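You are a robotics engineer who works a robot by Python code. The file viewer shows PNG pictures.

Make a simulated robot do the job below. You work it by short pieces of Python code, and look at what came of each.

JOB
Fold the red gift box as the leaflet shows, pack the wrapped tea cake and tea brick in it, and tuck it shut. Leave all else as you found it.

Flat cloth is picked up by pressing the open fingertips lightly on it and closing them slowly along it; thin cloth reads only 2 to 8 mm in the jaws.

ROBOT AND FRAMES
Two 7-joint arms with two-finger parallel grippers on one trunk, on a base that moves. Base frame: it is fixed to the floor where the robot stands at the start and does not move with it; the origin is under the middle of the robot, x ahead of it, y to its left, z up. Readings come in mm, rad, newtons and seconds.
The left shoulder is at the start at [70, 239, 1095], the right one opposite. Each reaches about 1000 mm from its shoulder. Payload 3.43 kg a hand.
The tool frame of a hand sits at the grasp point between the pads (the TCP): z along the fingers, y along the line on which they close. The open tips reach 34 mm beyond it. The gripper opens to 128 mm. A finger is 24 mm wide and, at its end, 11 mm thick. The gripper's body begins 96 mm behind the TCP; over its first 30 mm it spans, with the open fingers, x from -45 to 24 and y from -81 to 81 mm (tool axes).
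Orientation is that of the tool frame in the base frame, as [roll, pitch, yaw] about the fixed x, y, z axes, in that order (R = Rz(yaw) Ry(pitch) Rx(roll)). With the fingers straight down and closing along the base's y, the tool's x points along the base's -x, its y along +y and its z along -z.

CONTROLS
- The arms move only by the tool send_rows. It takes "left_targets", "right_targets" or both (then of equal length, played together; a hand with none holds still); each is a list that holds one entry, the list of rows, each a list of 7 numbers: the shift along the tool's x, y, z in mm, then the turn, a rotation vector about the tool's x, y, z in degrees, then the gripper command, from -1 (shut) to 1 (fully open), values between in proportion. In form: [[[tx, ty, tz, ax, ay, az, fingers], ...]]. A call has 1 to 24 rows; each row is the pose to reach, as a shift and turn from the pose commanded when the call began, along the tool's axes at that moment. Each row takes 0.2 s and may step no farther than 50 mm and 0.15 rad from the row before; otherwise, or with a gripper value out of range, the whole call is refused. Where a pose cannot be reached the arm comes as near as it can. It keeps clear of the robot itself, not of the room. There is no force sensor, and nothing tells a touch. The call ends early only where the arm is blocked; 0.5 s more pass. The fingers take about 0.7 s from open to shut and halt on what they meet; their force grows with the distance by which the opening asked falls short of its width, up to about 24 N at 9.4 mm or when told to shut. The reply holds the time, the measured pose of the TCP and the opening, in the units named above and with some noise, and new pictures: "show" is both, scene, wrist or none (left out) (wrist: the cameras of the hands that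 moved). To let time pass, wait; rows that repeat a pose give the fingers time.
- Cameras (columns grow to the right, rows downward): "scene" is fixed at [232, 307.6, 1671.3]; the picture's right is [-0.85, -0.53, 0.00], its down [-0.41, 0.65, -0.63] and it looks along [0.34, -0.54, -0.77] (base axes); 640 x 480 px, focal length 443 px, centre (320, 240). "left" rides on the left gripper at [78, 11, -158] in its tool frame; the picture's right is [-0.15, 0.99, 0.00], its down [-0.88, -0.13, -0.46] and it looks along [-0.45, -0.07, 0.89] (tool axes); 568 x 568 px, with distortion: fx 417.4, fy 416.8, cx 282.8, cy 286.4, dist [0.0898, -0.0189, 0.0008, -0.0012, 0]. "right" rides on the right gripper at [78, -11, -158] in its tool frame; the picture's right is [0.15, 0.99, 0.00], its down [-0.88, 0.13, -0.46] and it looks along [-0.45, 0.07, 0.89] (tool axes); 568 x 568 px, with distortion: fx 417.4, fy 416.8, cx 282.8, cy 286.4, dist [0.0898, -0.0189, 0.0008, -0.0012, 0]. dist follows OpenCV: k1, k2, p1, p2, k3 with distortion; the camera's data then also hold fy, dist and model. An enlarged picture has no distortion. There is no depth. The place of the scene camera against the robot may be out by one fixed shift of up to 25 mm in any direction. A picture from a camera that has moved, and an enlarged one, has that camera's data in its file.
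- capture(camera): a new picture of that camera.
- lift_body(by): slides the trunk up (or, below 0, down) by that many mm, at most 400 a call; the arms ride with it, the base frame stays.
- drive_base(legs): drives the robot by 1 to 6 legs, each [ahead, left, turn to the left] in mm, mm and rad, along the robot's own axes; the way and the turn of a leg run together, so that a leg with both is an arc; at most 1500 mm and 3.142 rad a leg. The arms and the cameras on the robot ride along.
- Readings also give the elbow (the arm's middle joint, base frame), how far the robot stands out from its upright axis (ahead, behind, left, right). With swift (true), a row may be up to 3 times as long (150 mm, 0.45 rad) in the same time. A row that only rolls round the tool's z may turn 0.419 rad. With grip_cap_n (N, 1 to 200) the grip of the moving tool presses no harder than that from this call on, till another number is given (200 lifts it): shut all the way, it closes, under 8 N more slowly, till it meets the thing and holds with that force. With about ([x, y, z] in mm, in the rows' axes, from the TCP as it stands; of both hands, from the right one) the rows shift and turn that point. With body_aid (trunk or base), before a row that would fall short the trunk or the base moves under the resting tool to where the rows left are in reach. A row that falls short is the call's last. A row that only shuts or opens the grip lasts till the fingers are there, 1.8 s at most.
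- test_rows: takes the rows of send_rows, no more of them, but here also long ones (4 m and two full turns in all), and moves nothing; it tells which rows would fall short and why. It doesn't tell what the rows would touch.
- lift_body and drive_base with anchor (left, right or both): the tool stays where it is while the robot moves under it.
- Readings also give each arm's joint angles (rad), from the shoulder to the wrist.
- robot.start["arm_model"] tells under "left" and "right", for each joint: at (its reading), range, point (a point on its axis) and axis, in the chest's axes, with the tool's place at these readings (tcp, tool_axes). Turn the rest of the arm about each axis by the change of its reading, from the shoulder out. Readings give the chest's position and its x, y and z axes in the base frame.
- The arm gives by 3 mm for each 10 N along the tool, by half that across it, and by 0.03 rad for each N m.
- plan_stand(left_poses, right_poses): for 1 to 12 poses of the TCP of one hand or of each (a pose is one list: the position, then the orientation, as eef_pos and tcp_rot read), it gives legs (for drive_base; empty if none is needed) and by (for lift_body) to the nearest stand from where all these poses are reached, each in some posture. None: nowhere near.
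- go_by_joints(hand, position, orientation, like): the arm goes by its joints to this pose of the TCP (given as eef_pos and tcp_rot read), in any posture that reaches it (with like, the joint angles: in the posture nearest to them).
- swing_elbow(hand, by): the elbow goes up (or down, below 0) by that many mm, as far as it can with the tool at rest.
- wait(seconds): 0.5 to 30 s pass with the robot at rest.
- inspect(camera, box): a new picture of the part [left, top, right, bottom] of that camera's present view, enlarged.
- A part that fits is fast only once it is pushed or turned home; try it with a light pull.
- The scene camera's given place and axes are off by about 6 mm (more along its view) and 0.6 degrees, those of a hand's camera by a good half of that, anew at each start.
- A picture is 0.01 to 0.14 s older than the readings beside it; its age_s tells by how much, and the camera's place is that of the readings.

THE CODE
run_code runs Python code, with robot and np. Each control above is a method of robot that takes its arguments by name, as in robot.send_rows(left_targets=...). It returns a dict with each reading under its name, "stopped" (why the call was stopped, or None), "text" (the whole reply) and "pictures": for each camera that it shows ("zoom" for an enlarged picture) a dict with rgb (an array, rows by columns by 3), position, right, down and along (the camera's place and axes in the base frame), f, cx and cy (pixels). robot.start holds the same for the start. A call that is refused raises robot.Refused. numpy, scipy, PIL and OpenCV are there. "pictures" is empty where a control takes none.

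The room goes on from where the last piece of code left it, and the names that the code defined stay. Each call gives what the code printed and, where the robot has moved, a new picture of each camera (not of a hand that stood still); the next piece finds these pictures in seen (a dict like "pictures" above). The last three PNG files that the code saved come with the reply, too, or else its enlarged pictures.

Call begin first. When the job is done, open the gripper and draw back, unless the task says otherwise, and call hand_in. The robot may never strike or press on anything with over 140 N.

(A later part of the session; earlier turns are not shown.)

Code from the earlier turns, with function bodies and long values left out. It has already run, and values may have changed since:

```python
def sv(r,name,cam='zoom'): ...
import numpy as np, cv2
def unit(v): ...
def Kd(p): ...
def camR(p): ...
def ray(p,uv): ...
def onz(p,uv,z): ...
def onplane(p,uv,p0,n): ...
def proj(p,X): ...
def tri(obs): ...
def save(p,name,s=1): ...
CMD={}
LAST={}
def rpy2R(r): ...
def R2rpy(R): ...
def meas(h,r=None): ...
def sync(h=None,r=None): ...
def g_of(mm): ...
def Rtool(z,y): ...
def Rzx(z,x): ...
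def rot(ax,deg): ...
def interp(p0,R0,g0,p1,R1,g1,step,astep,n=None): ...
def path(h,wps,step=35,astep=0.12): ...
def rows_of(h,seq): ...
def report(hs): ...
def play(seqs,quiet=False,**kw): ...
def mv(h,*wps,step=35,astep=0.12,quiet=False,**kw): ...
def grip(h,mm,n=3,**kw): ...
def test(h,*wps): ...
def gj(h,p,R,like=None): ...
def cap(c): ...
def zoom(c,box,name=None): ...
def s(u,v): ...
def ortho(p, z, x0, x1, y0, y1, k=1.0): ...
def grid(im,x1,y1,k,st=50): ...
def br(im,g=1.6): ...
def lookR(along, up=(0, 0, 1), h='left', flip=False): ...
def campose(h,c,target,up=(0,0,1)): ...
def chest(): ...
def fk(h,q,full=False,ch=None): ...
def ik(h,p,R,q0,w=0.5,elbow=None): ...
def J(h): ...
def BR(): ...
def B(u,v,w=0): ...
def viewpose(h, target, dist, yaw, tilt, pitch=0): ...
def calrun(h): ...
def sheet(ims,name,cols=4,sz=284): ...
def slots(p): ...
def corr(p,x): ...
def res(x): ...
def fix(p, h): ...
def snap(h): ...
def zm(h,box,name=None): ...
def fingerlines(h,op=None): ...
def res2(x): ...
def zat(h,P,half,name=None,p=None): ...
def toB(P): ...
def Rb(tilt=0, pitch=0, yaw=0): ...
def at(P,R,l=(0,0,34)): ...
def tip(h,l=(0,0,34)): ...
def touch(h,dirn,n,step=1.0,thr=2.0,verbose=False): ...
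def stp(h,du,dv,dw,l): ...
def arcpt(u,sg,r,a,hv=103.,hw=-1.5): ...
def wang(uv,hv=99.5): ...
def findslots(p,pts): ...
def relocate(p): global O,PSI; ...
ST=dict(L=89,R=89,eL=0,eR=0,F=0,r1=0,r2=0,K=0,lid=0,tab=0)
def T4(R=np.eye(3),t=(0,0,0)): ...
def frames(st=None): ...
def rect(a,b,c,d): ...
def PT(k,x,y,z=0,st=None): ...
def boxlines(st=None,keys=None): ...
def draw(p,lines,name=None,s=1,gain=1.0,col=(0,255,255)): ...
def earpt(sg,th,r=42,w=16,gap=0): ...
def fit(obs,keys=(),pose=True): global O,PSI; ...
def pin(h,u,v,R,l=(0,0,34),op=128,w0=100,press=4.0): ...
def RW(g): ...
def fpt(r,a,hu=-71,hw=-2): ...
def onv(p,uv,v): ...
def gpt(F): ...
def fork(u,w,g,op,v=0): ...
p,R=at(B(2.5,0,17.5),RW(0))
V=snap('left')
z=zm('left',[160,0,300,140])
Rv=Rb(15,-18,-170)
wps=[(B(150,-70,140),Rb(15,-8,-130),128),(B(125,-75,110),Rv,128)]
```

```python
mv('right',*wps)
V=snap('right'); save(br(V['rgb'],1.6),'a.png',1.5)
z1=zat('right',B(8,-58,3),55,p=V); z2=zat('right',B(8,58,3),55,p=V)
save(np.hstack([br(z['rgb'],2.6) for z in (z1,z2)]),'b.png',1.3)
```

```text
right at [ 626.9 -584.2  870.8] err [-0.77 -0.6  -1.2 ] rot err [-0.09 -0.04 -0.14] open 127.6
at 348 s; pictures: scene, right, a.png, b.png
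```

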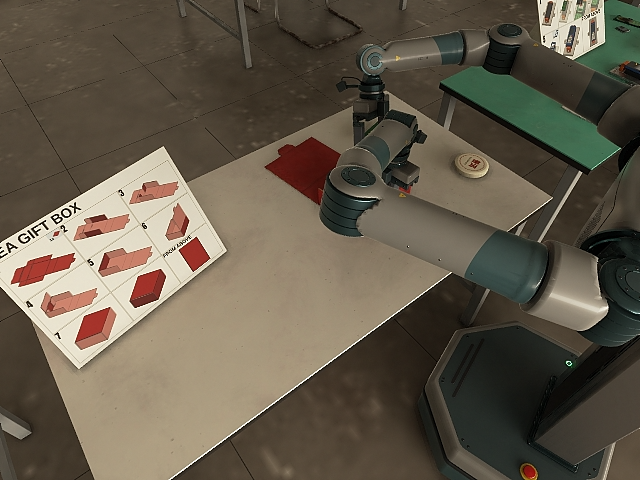

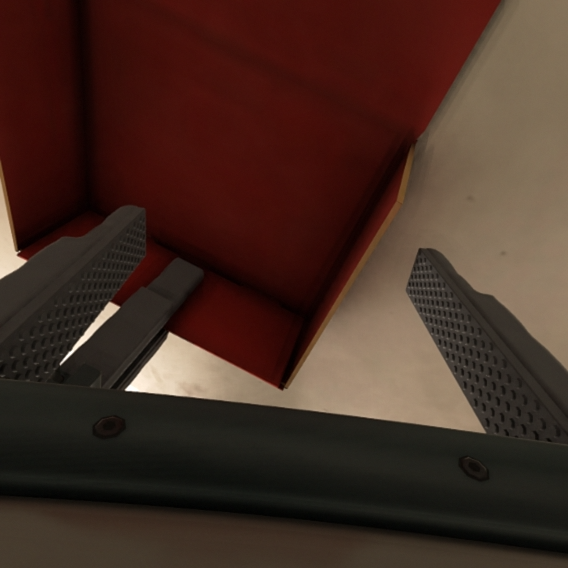

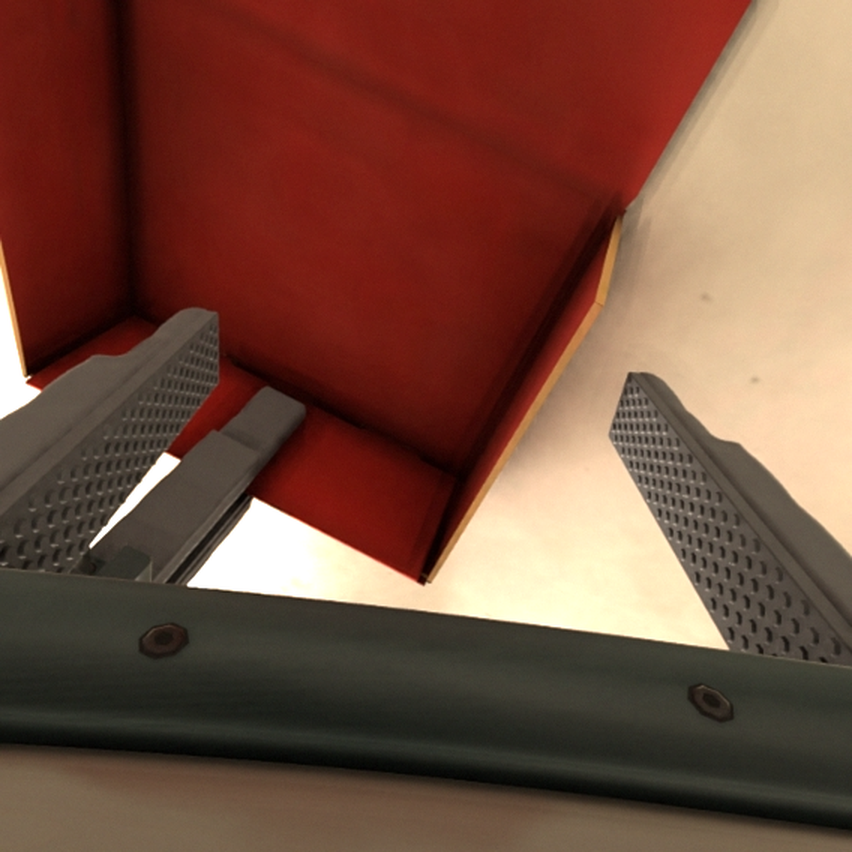

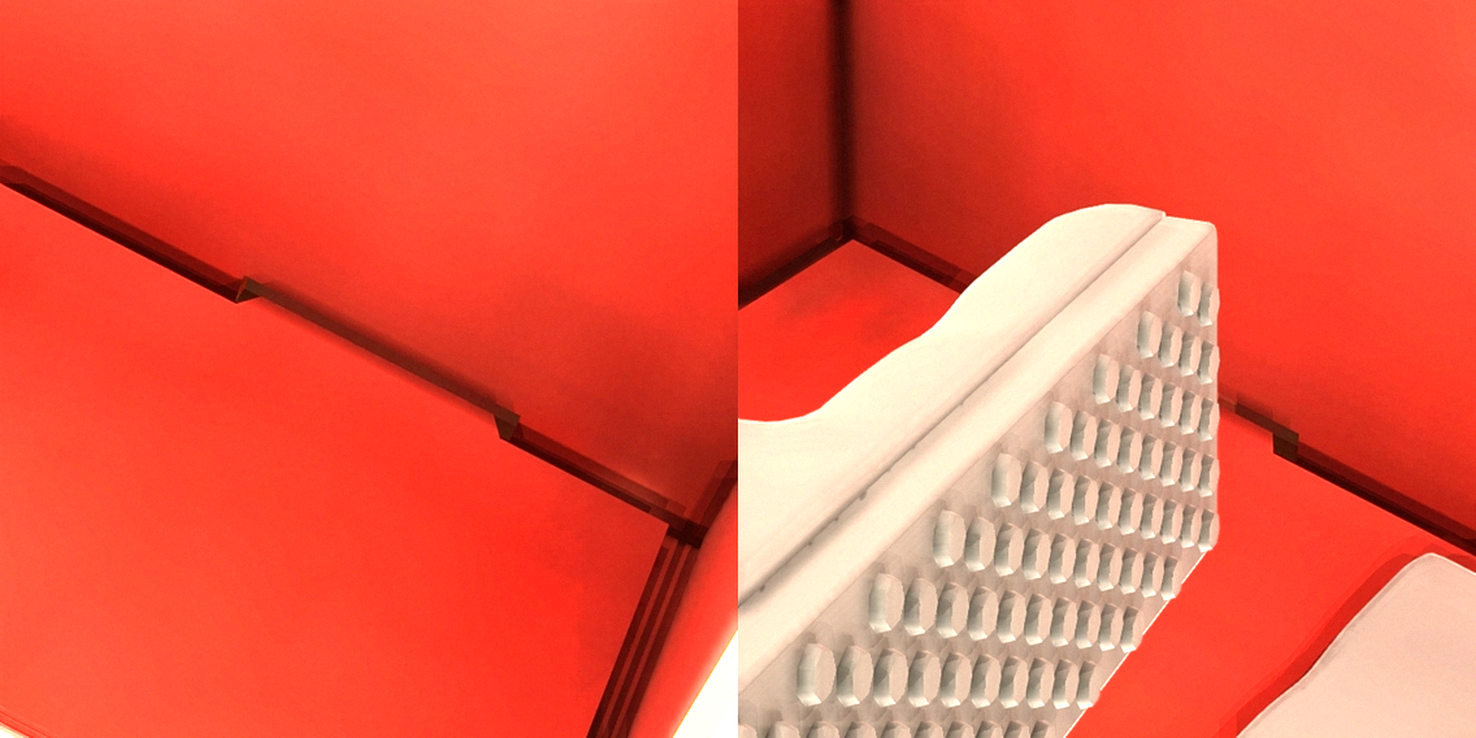

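```python
Rv=Rb(62,0,-90)
wps=[(B(120,-190,140),Rb(25,0,-120)),(B(12,-190,100),Rv)]
print(test('right',*wps))
q=J('right')
for w in wps:
    q,e=ik('right',w[0],w[1],q); print(q,round(e,1),fk('right',q,True)[2][3:6].round())
mv('right',*wps)
V=snap('right'); z1=zat('right',B(3,-102,66),45,p=V); z2=zat('right',B(3,-102,35),90,p=V)
save(np.hstack([br(z['rgb'],1.2) for z in (z1,z2)]),'b.png',1.3)
```

```text
every row is in reach
[ 1.59  0.82 -1.52  1.63 -1.3   1.28 -0.12] 0.0 [[  314. -1001.  1095.]
 [  414.  -950.  1102.]
 [  580.  -793.  1116.]]
[ 1.05  1.13 -1.22  1.95 -0.95  0.76 -1.04] 0.0 [[  180. -1078.   993.]
 [  282. -1030.   981.]
 [  452.  -878.   973.]]
right at [ 496.4 -674.2  859.5] err [ 2.55 -0.67 -2.5 ] rot err [-0.38 -0.13 -0.35] open 127.6
at 351 s; pictures: scene, right, b.png
```

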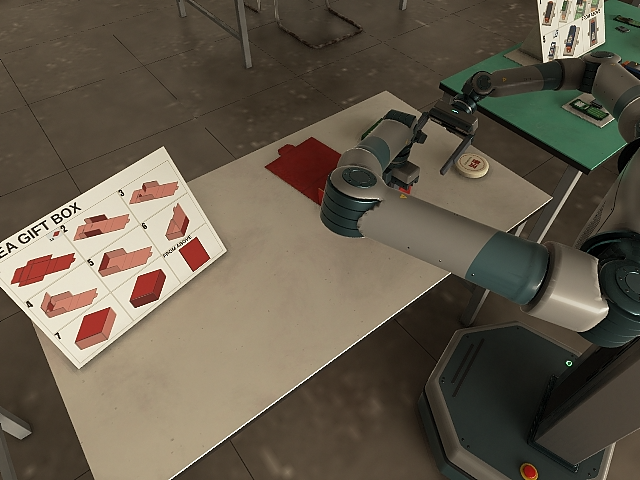

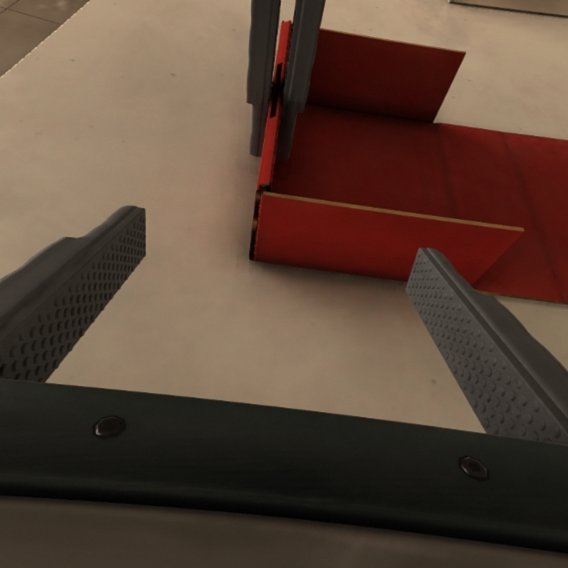

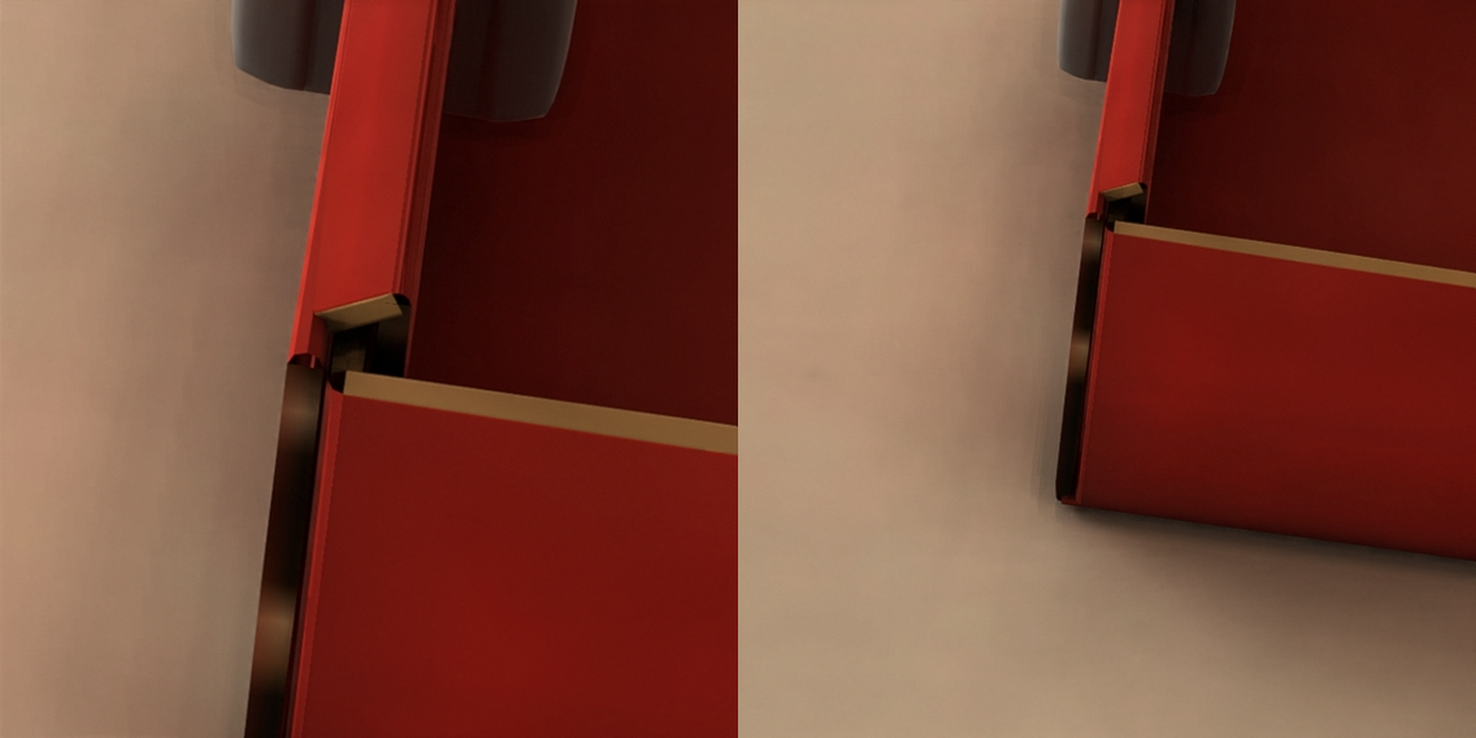

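```python
grip('left',9.5,n=2)
RP=Rb(52,0,-90); HP=(-12,0,34)
mv('right',at(B(4,-130,100),RP,HP)+(0,),at(B(3,-58,90),RP,HP),at(B(3,-58,77),RP,HP),step=15)
for i in range(12):
    stp('right',0,0,-1.3,HP)
    if meas('right')[0][2]-CMD['right'][0][2]>3.2: break
print(tip('left'),LAST['r']['left_opening'])
V=snap('right'); z1=zat('right',B(3,-98,66),60,'b.png',p=V)
```

```text
left at [ 521.8 -485.   813.7] err [-0.95  0.5   0.2 ] rot err [ 0.01  0.03 -0.21] open 10.1
right at [ 507.4 -562.9  869.2] err [-0.27 -1.47 -0.19] rot err [ 0.31 -0.04 -0.34] open 0.0
cmd [  3.  -58.   75.7] meas [  4.49 -59.46  75.52] 0.0
cmd [  3.  -58.   74.4] meas [  4.5  -58.54  73.52] 0.0
cmd [  3.  -58.   73.1] meas [  3.92 -57.23  71.82] 0.0
cmd [  3.  -58.   71.8] meas [  3.42 -57.74  71.52] 0.0
cmd [  3.  -58.   70.5] meas [  3.41 -57.23  71.32] 0.0
cmd [  3.  -58.   69.2] meas [  4.16 -57.22  70.3 ] 0.0
cmd [  3.  -58.   67.9] meas [  4.18 -56.56  70.1 ] 0.0
cmd [  3.  -58.   66.6] meas [  4.24 -56.54  70.07] 0.0
[ 0.78  0.57 16.8 ] 9.6
at 359 s; pictures: scene, right, b.png
```

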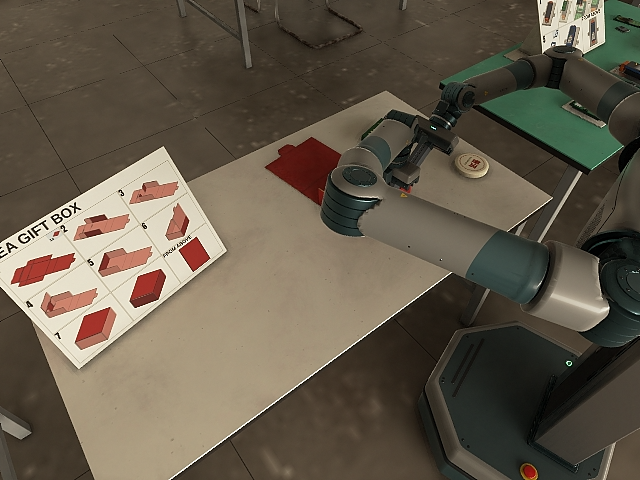

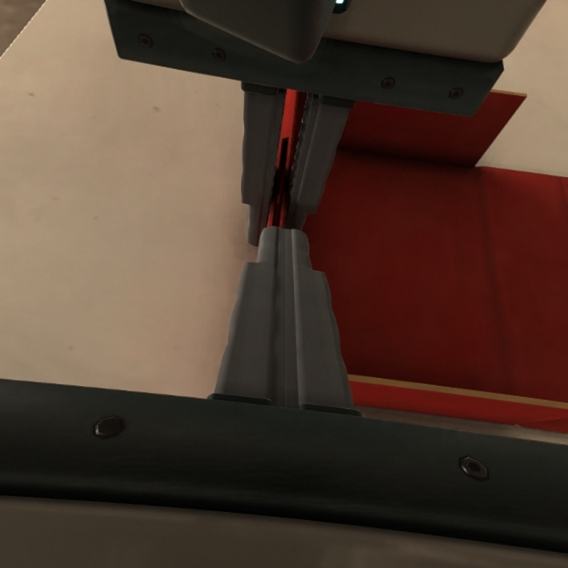

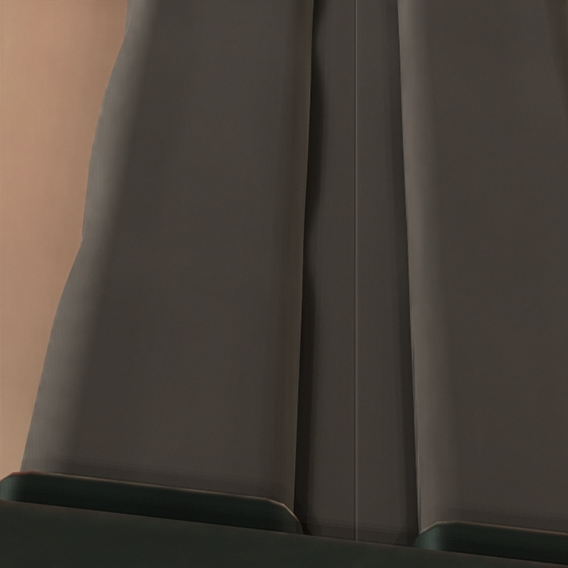

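```python
stp('right',0,0,-1.3,HP); stp('right',0,0,-1.0,HP)
mv('right',at(B(3,-58,90),RP,HP),(B(12,-190,100),Rv,128),step=20,quiet=True)
V=snap('right'); z1=zat('right',B(3,-102,66),45,p=V); z2=zat('right',B(3,-102,35),90,p=V)
save(np.hstack([br(z['rgb'],1.2) for z in (z1,z2)]),'b.png',1.3); print(LAST['r']['left_opening'])
```

```text
cmd [  3.  -58.   65.3] meas [  4.75 -58.93  69.31] 0.0
cmd [  3.  -58.   64.3] meas [  4.78 -58.71  69.21] 0.0
9.6
at 362 s; pictures: scene, right, b.png
```

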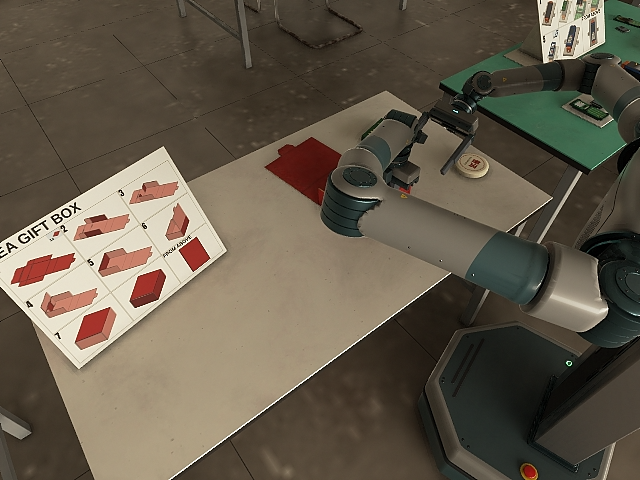

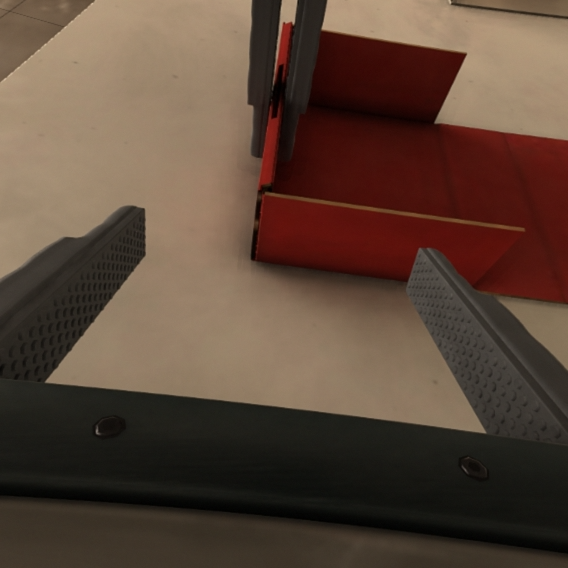

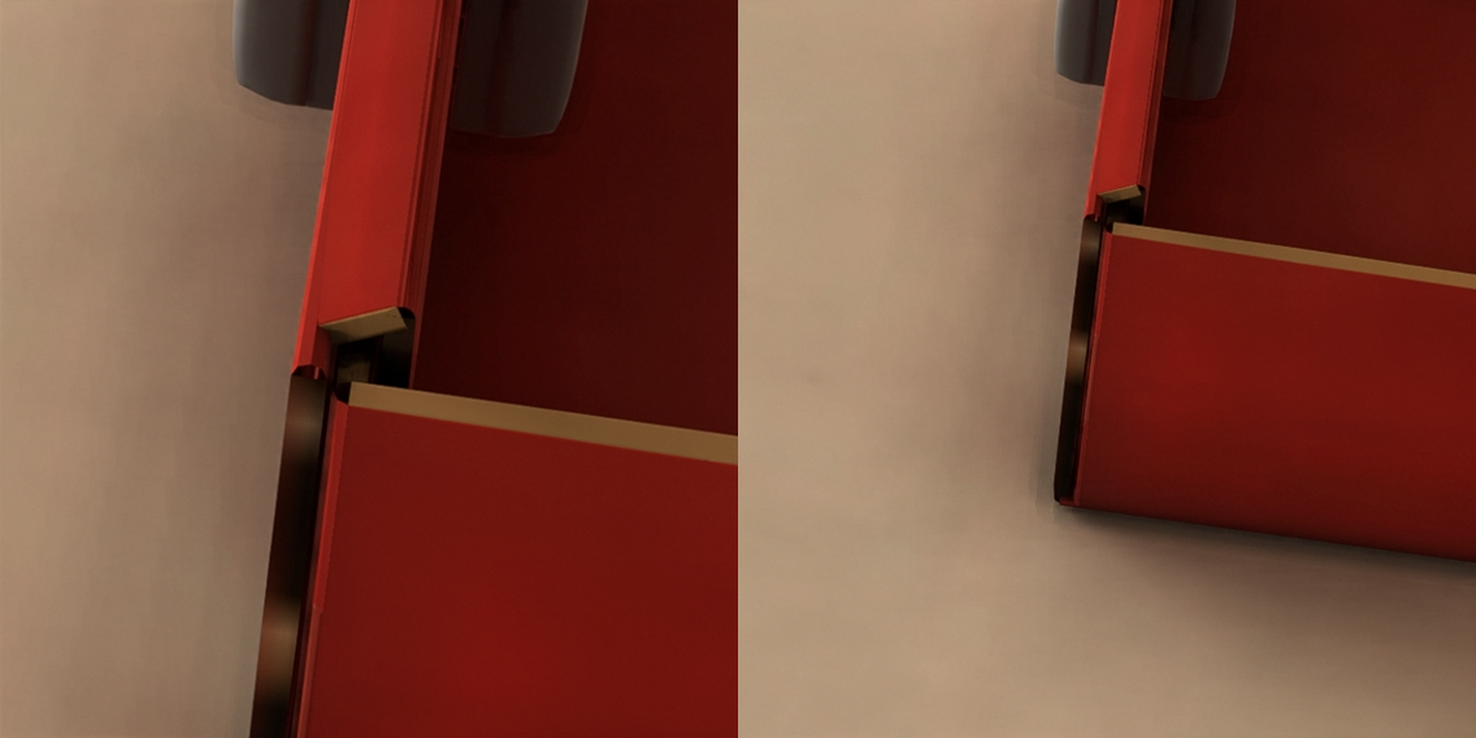

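```python
VL=snap('left'); save(br(V['rgb'],1.4),'a.png',2)
ST.update(F=90,r1=66,r2=114,L=89,R=89,eL=90,eR=90)
draw(V,boxlines(keys=('base','L','R','F','K','lid')),'b.png',2,1.4)
```

```text
at 362 s; pictures: a.png, b.png
```

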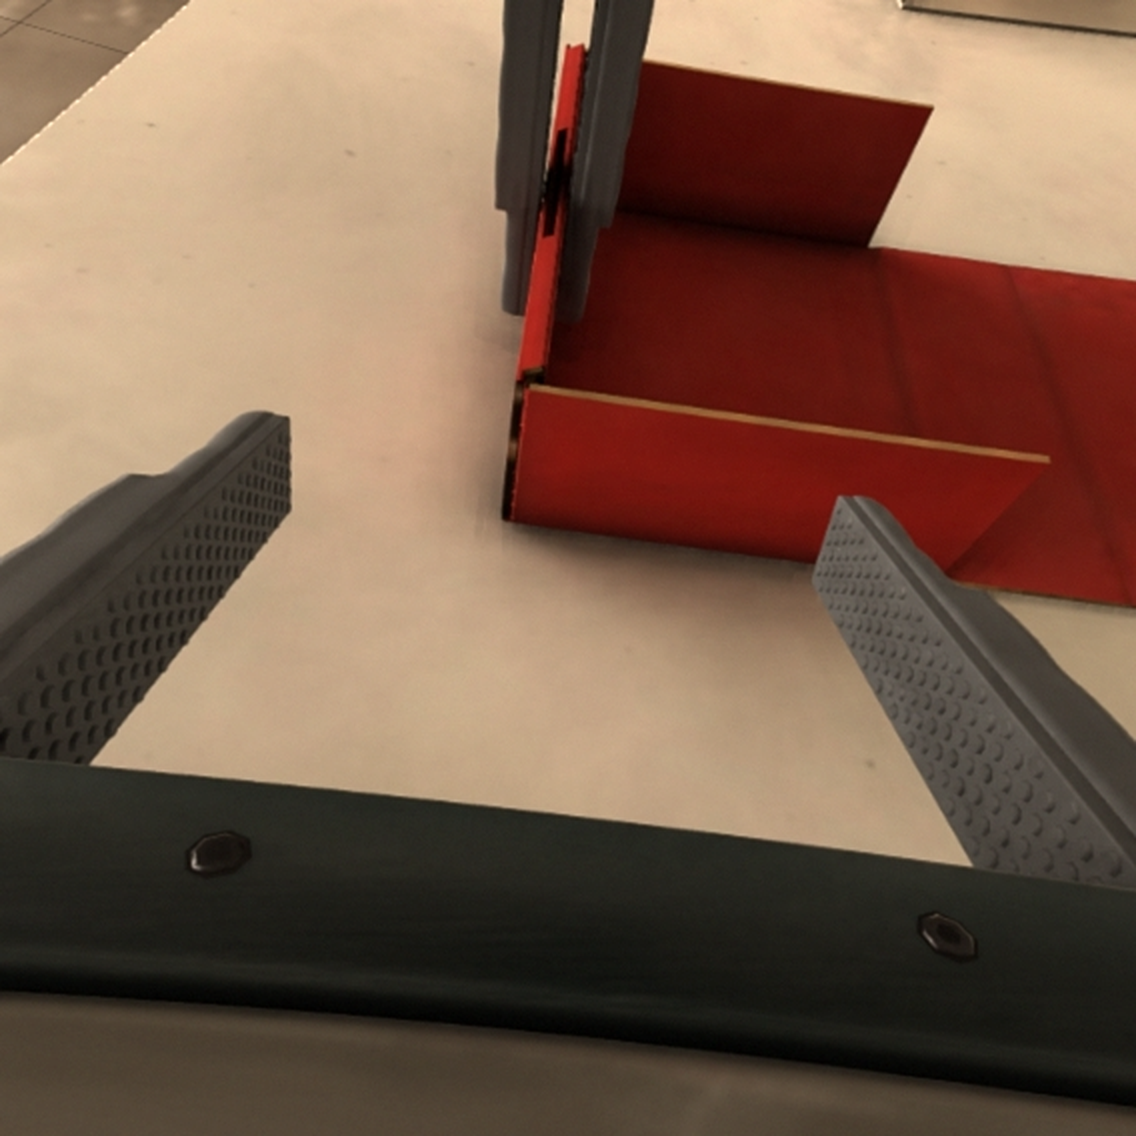

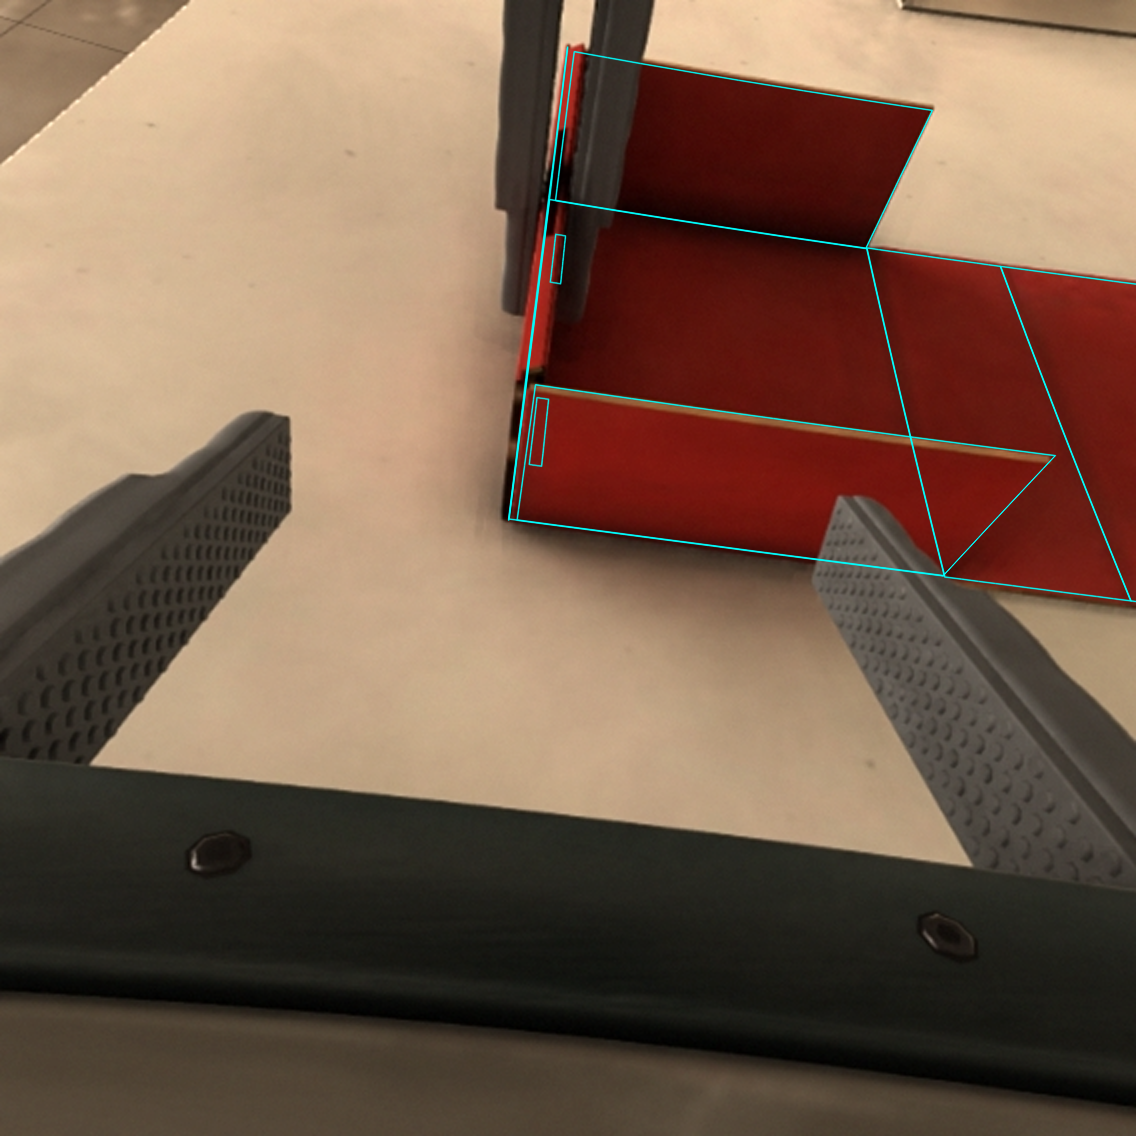

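```python
Rv2=Rb(10,-28,-175)
wps=[(B(120,-190,140),Rb(25,0,-120)),(B(130,-75,120),Rb(15,-18,-170)),(B(115,-50,100),Rv2)]
print(test('right',*wps))
mv('right',*wps)
def tabs(name):
    V=snap('right'); z1=zat('right',B(8,-56,3),45,p=V); z2=zat('right',B(8,56,3),45,p=V)
    save(np.hstack([br(z['rgb'],1.3) for z in (z1,z2)]),name,1.3); return z1,z2
Z=tabs('b.png')
```

```text
every row is in reach
right at [ 623.4 -557.1  859.8] err [ 0.5  0.  -2.2] rot err [-0.05 -0.04  0.13] open 128.1
at 366 s; pictures: scene, right, b.png
```

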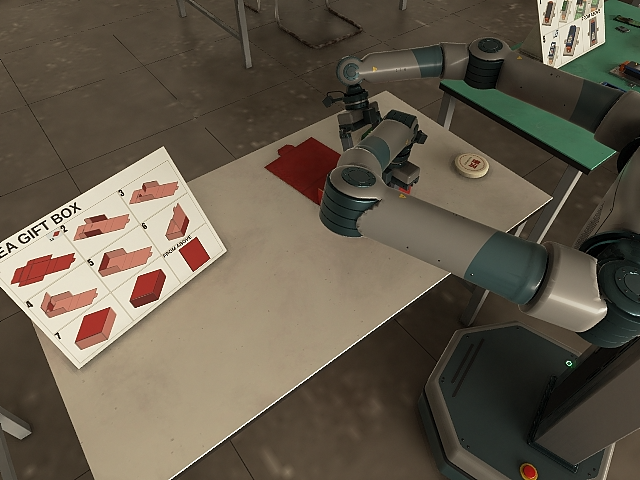

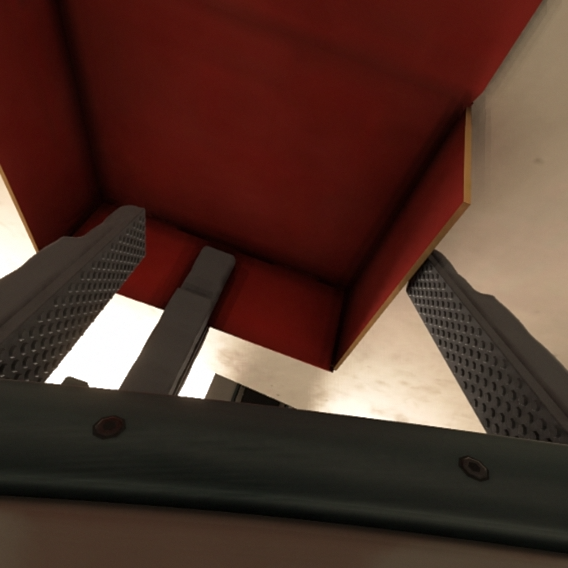

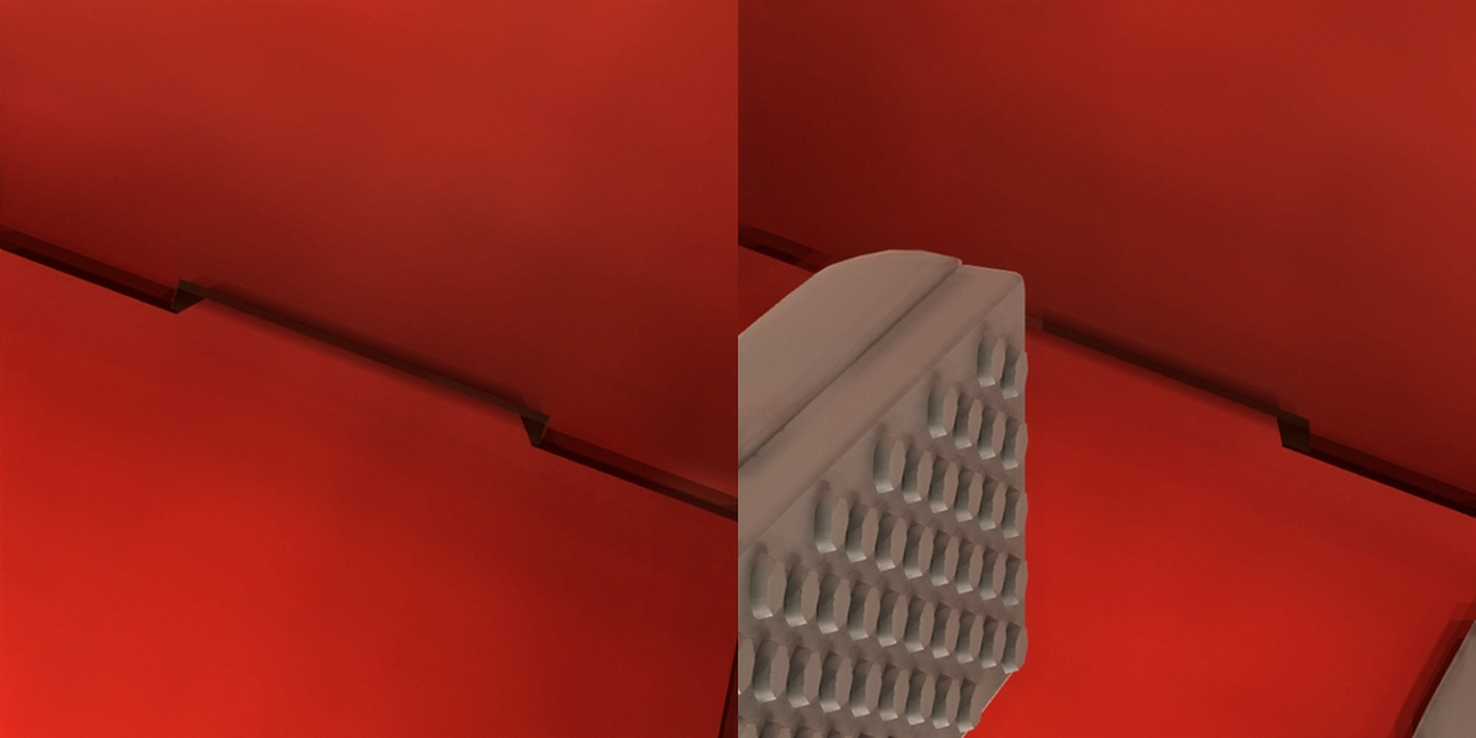

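```python
grip('left',13,n=2); Z1=tabs('a.png')
grip('left',19,n=2); Z2=tabs('b.png')
```

```text
left at [ 521.  -485.2  814.6] err [-1.75  0.3   1.1 ] rot err [ 0.01  0.03 -0.1 ] open 13.0
left at [ 521.4 -484.7  814.8] err [-1.35  0.8   1.3 ] rot err [ 0.01  0.03 -0.1 ] open 19.4
at 368 s; pictures: scene, left, a.png, b.png
```

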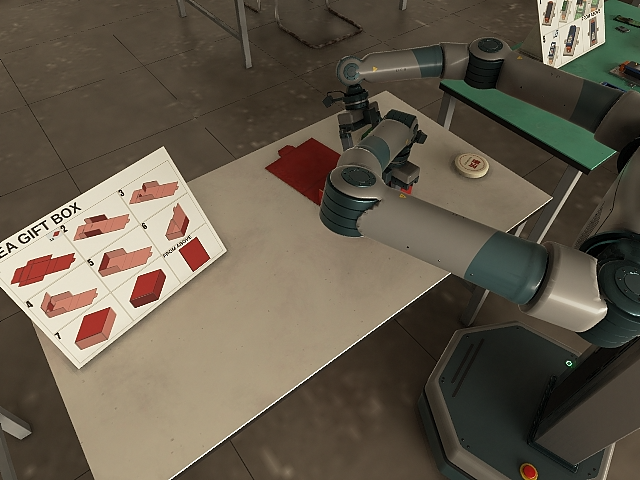

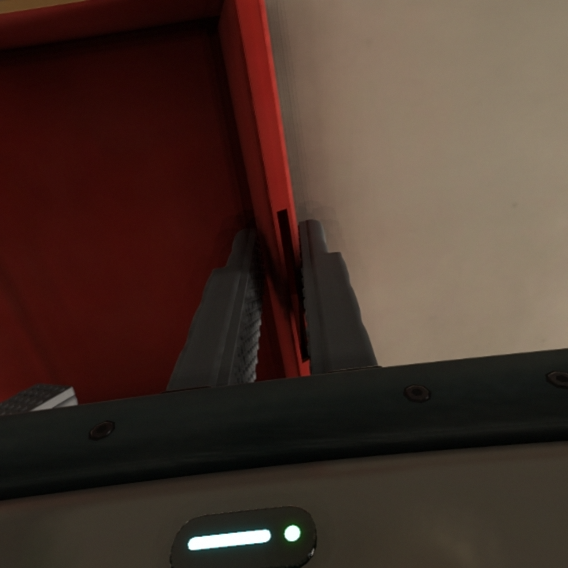

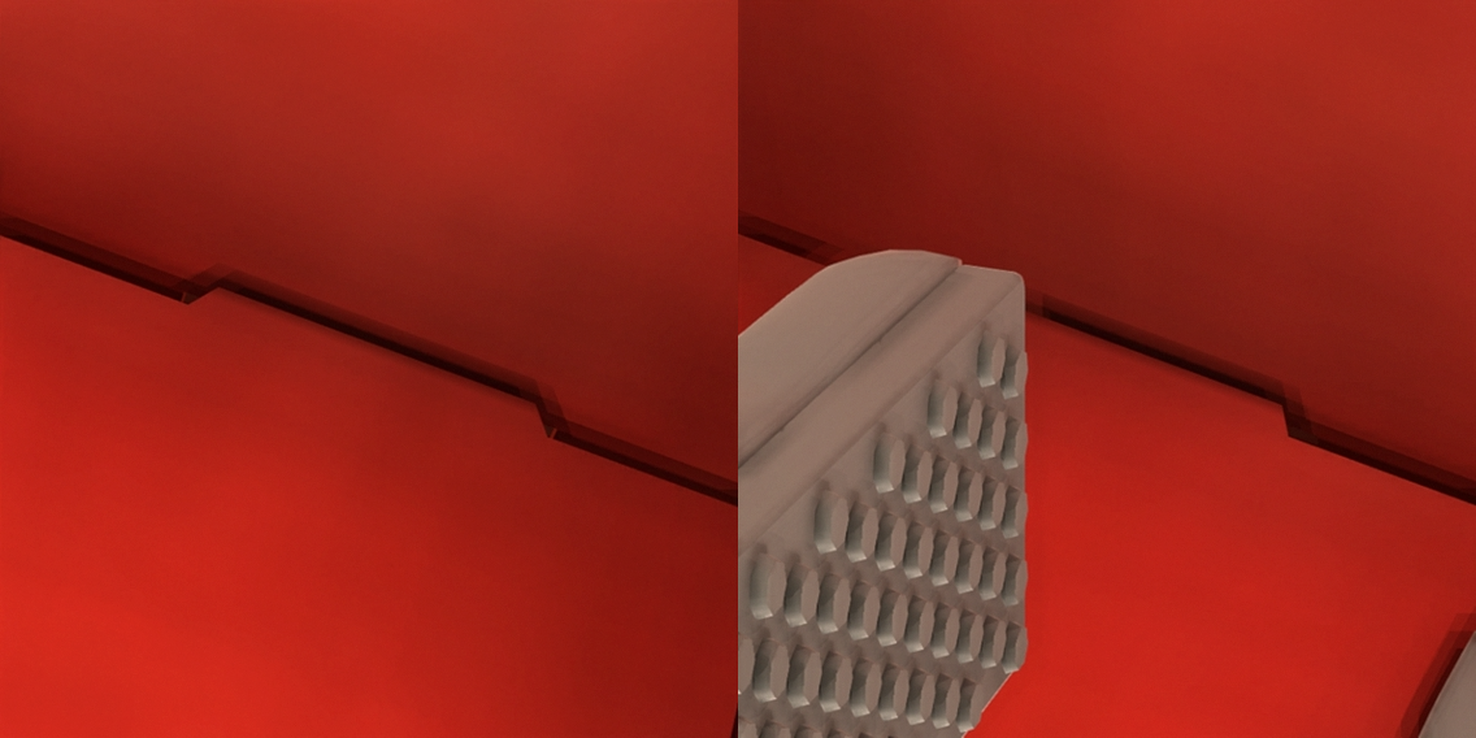

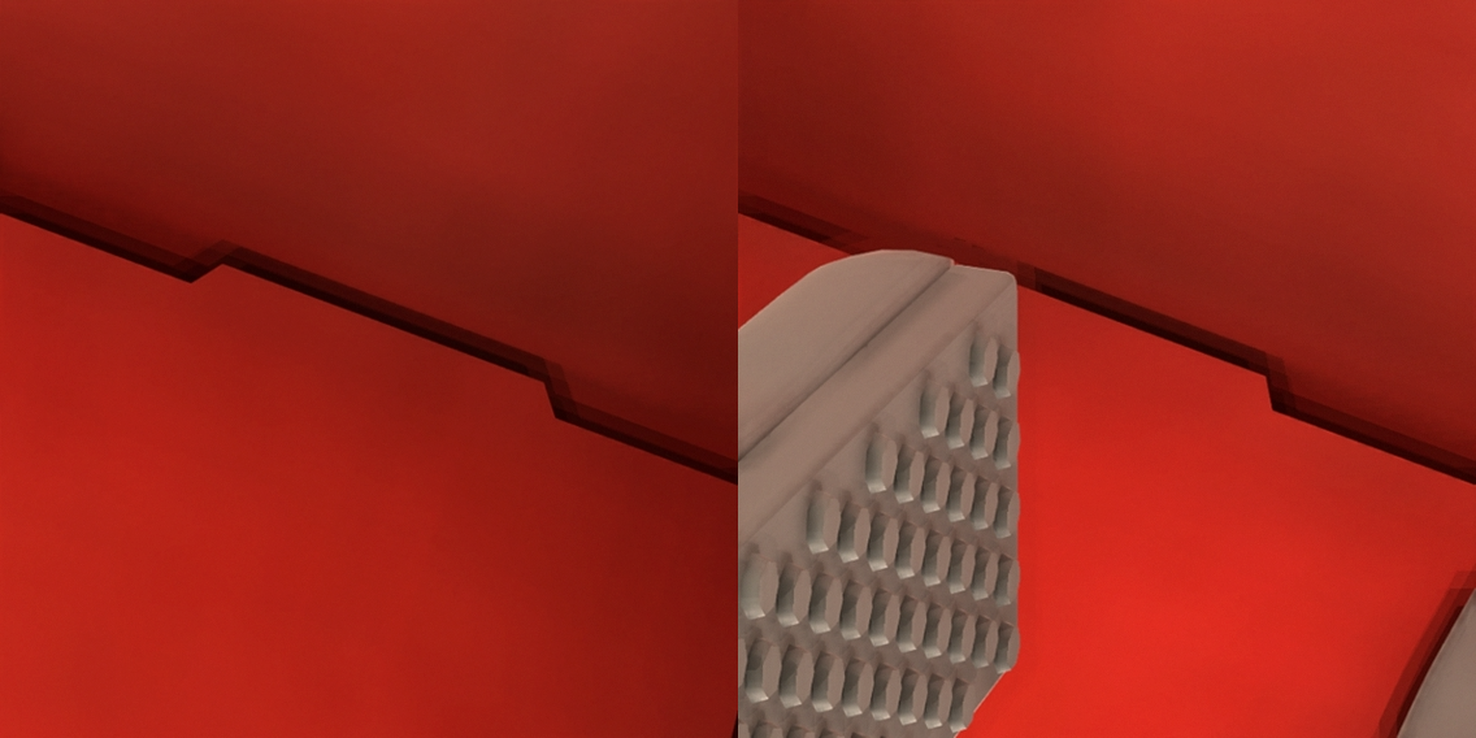

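```python
grip('left',14,n=2); grip('left',9,n=2)
Z0=tabs('a.png')
mv('right',(B(130,-75,120),Rb(15,-18,-170)),(B(110,-190,140),Rb(25,0,-120),0),at(B(4,-130,100),RP,HP),at(B(2,-52,90),RP,HP),at(B(2,-52,76),RP,HP),step=25)
VLa=zm('left',[200,60,340,200])
for i in range(10):
    stp('right',0,0,-1.7,HP)
    if meas('right')[0][2]-CMD['right'][0][2]>8: break
LAST['r']=robot.wait(seconds=3); print(tip('right',HP),tip('left'),LAST['r']['left_opening'])
VLb=zm('left',[200,60,340,200]); save(np.hstack([br(z['rgb'],1.3) for z in (VLa,VLb)]),'b.png')
```

```text
left at [ 521.7 -485.   814.1] err [-1.05  0.5   0.6 ] rot err [-0.24 -0.04 -0.04] open 12.2
left at [ 521.3 -484.9  814.1] err [-1.45  0.6   0.6 ] rot err [-0.36 -0.02 -0.04] open 9.1
right at [ 509.9 -556.4  867.5] err [ 2.   -1.05 -0.89] rot err [-0.14  0.05 -0.05] open 0.1
cmd [  2.  -52.   74.3] meas [  3.28 -50.58  72.14] 0.1
cmd [  2.  -52.   72.6] meas [  3.5  -51.15  71.04] 0.1
cmd [  2.  -52.   70.9] meas [  3.94 -52.8   70.64] 0.1
cmd [  2.  -52.   69.2] meas [  3.69 -52.36  70.48] 0.1
cmd [  2.  -52.   67.5] meas [  3.68 -52.59  70.24] 0.1
cmd [  2.  -52.   65.8] meas [  4.27 -51.1   70.84] 0.1
cmd [  2.  -52.   64.1] meas [  3.9  -51.02  70.78] 0.1
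cmd [  2.  -52.   62.4] meas [  3.28 -52.06  69.96] 0.1
cmd [  2.  -52.   60.7] meas [  3.39 -52.02  69.54] 0.1
[  5.9  -51.01  68.54] [ 1.1  -1.76 17.3 ] 9.7
at 384 s; pictures: scene, right, left, a.png, b.png
```

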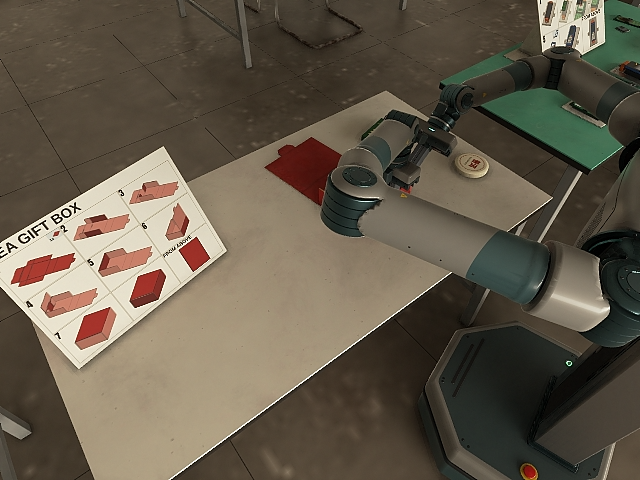

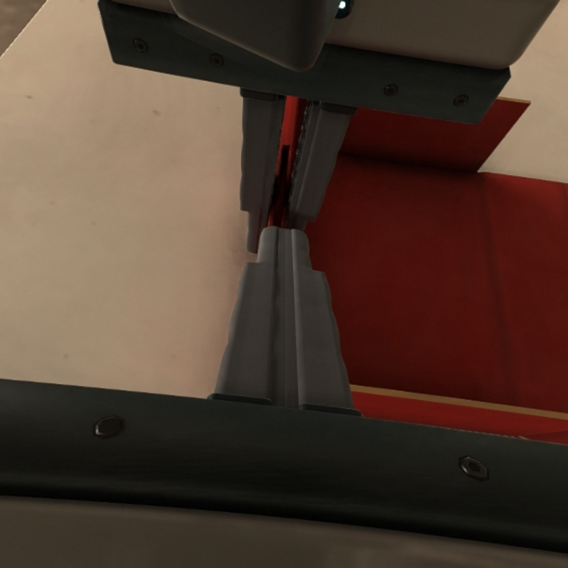

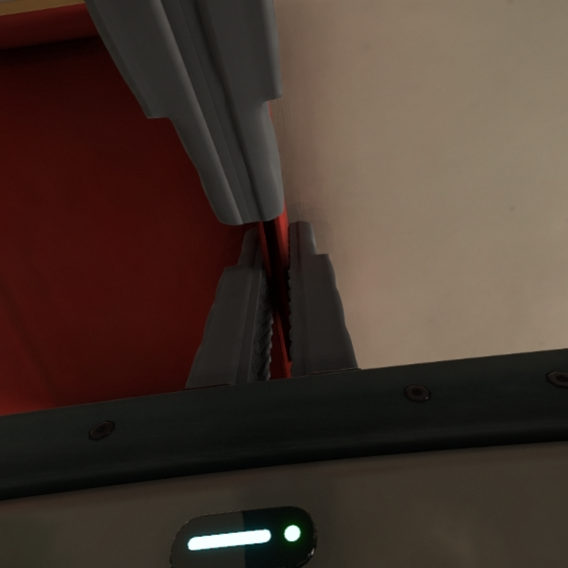

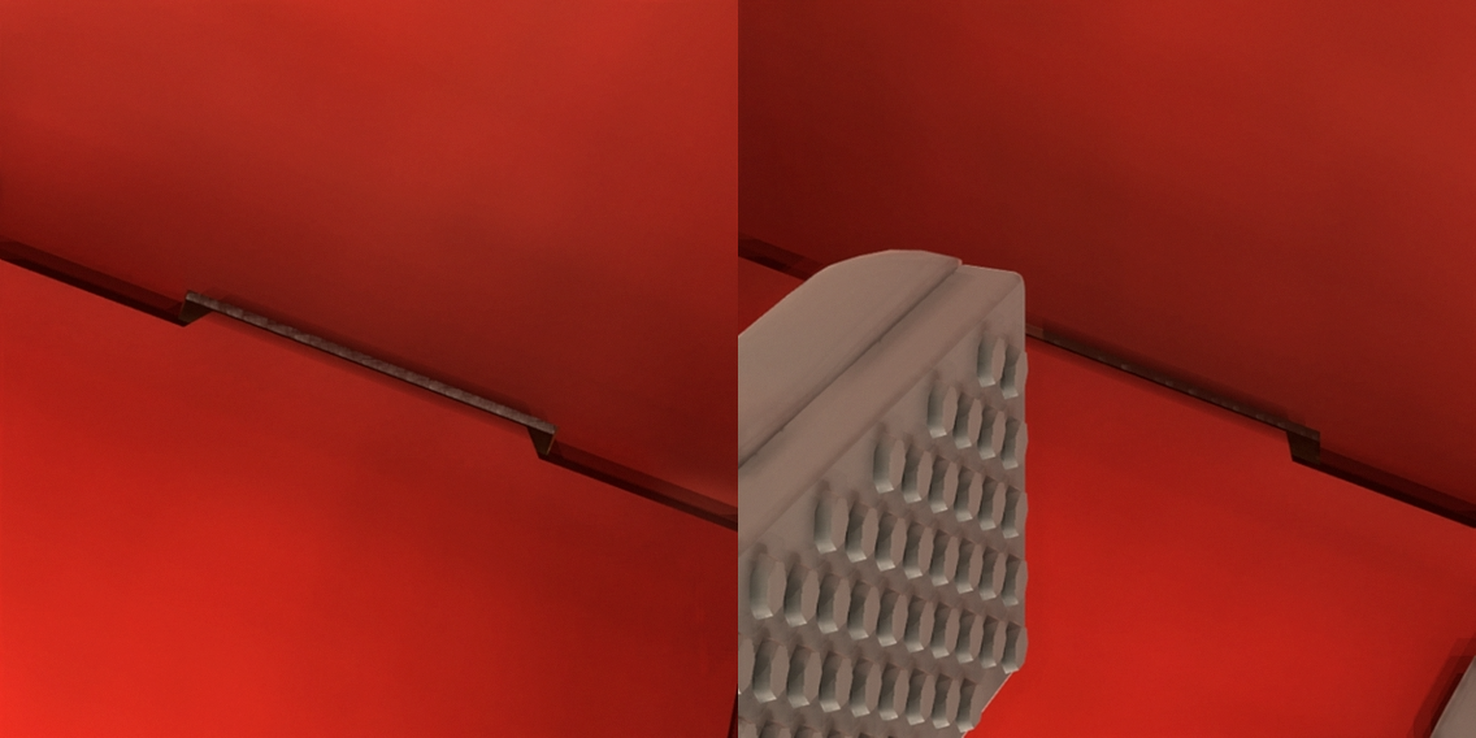

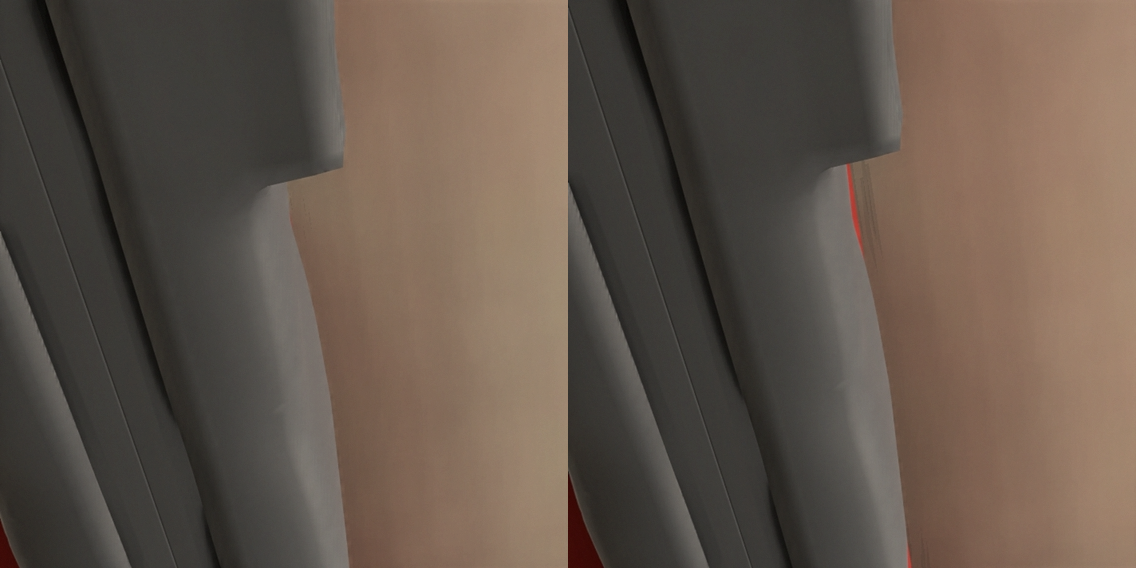

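```python
mv('right',at(B(3,-52,90),RP,HP),(B(12,-190,100),Rv,128),step=20,quiet=True)
V=snap('right'); z1=zat('right',B(3,-102,66),45,p=V); z2=zat('right',B(3,-102,35),90,p=V)
save(np.hstack([br(z['rgb'],1.2) for z in (z1,z2)]),'a.png',1.3); print(LAST['r']['left_opening'])
mv('right',(B(120,-190,140),Rb(25,0,-120)),(B(130,-75,120),Rb(15,-18,-170)),(B(115,-50,100),Rv2))
Z=tabs('b.png')
```

```text
9.7
right at [ 625.9 -556.2  861.1] err [ 3.   0.9 -0.9] rot err [-0.09  0.42  0.15] open 128.1
at 390 s; pictures: scene, right, a.png, b.png
```

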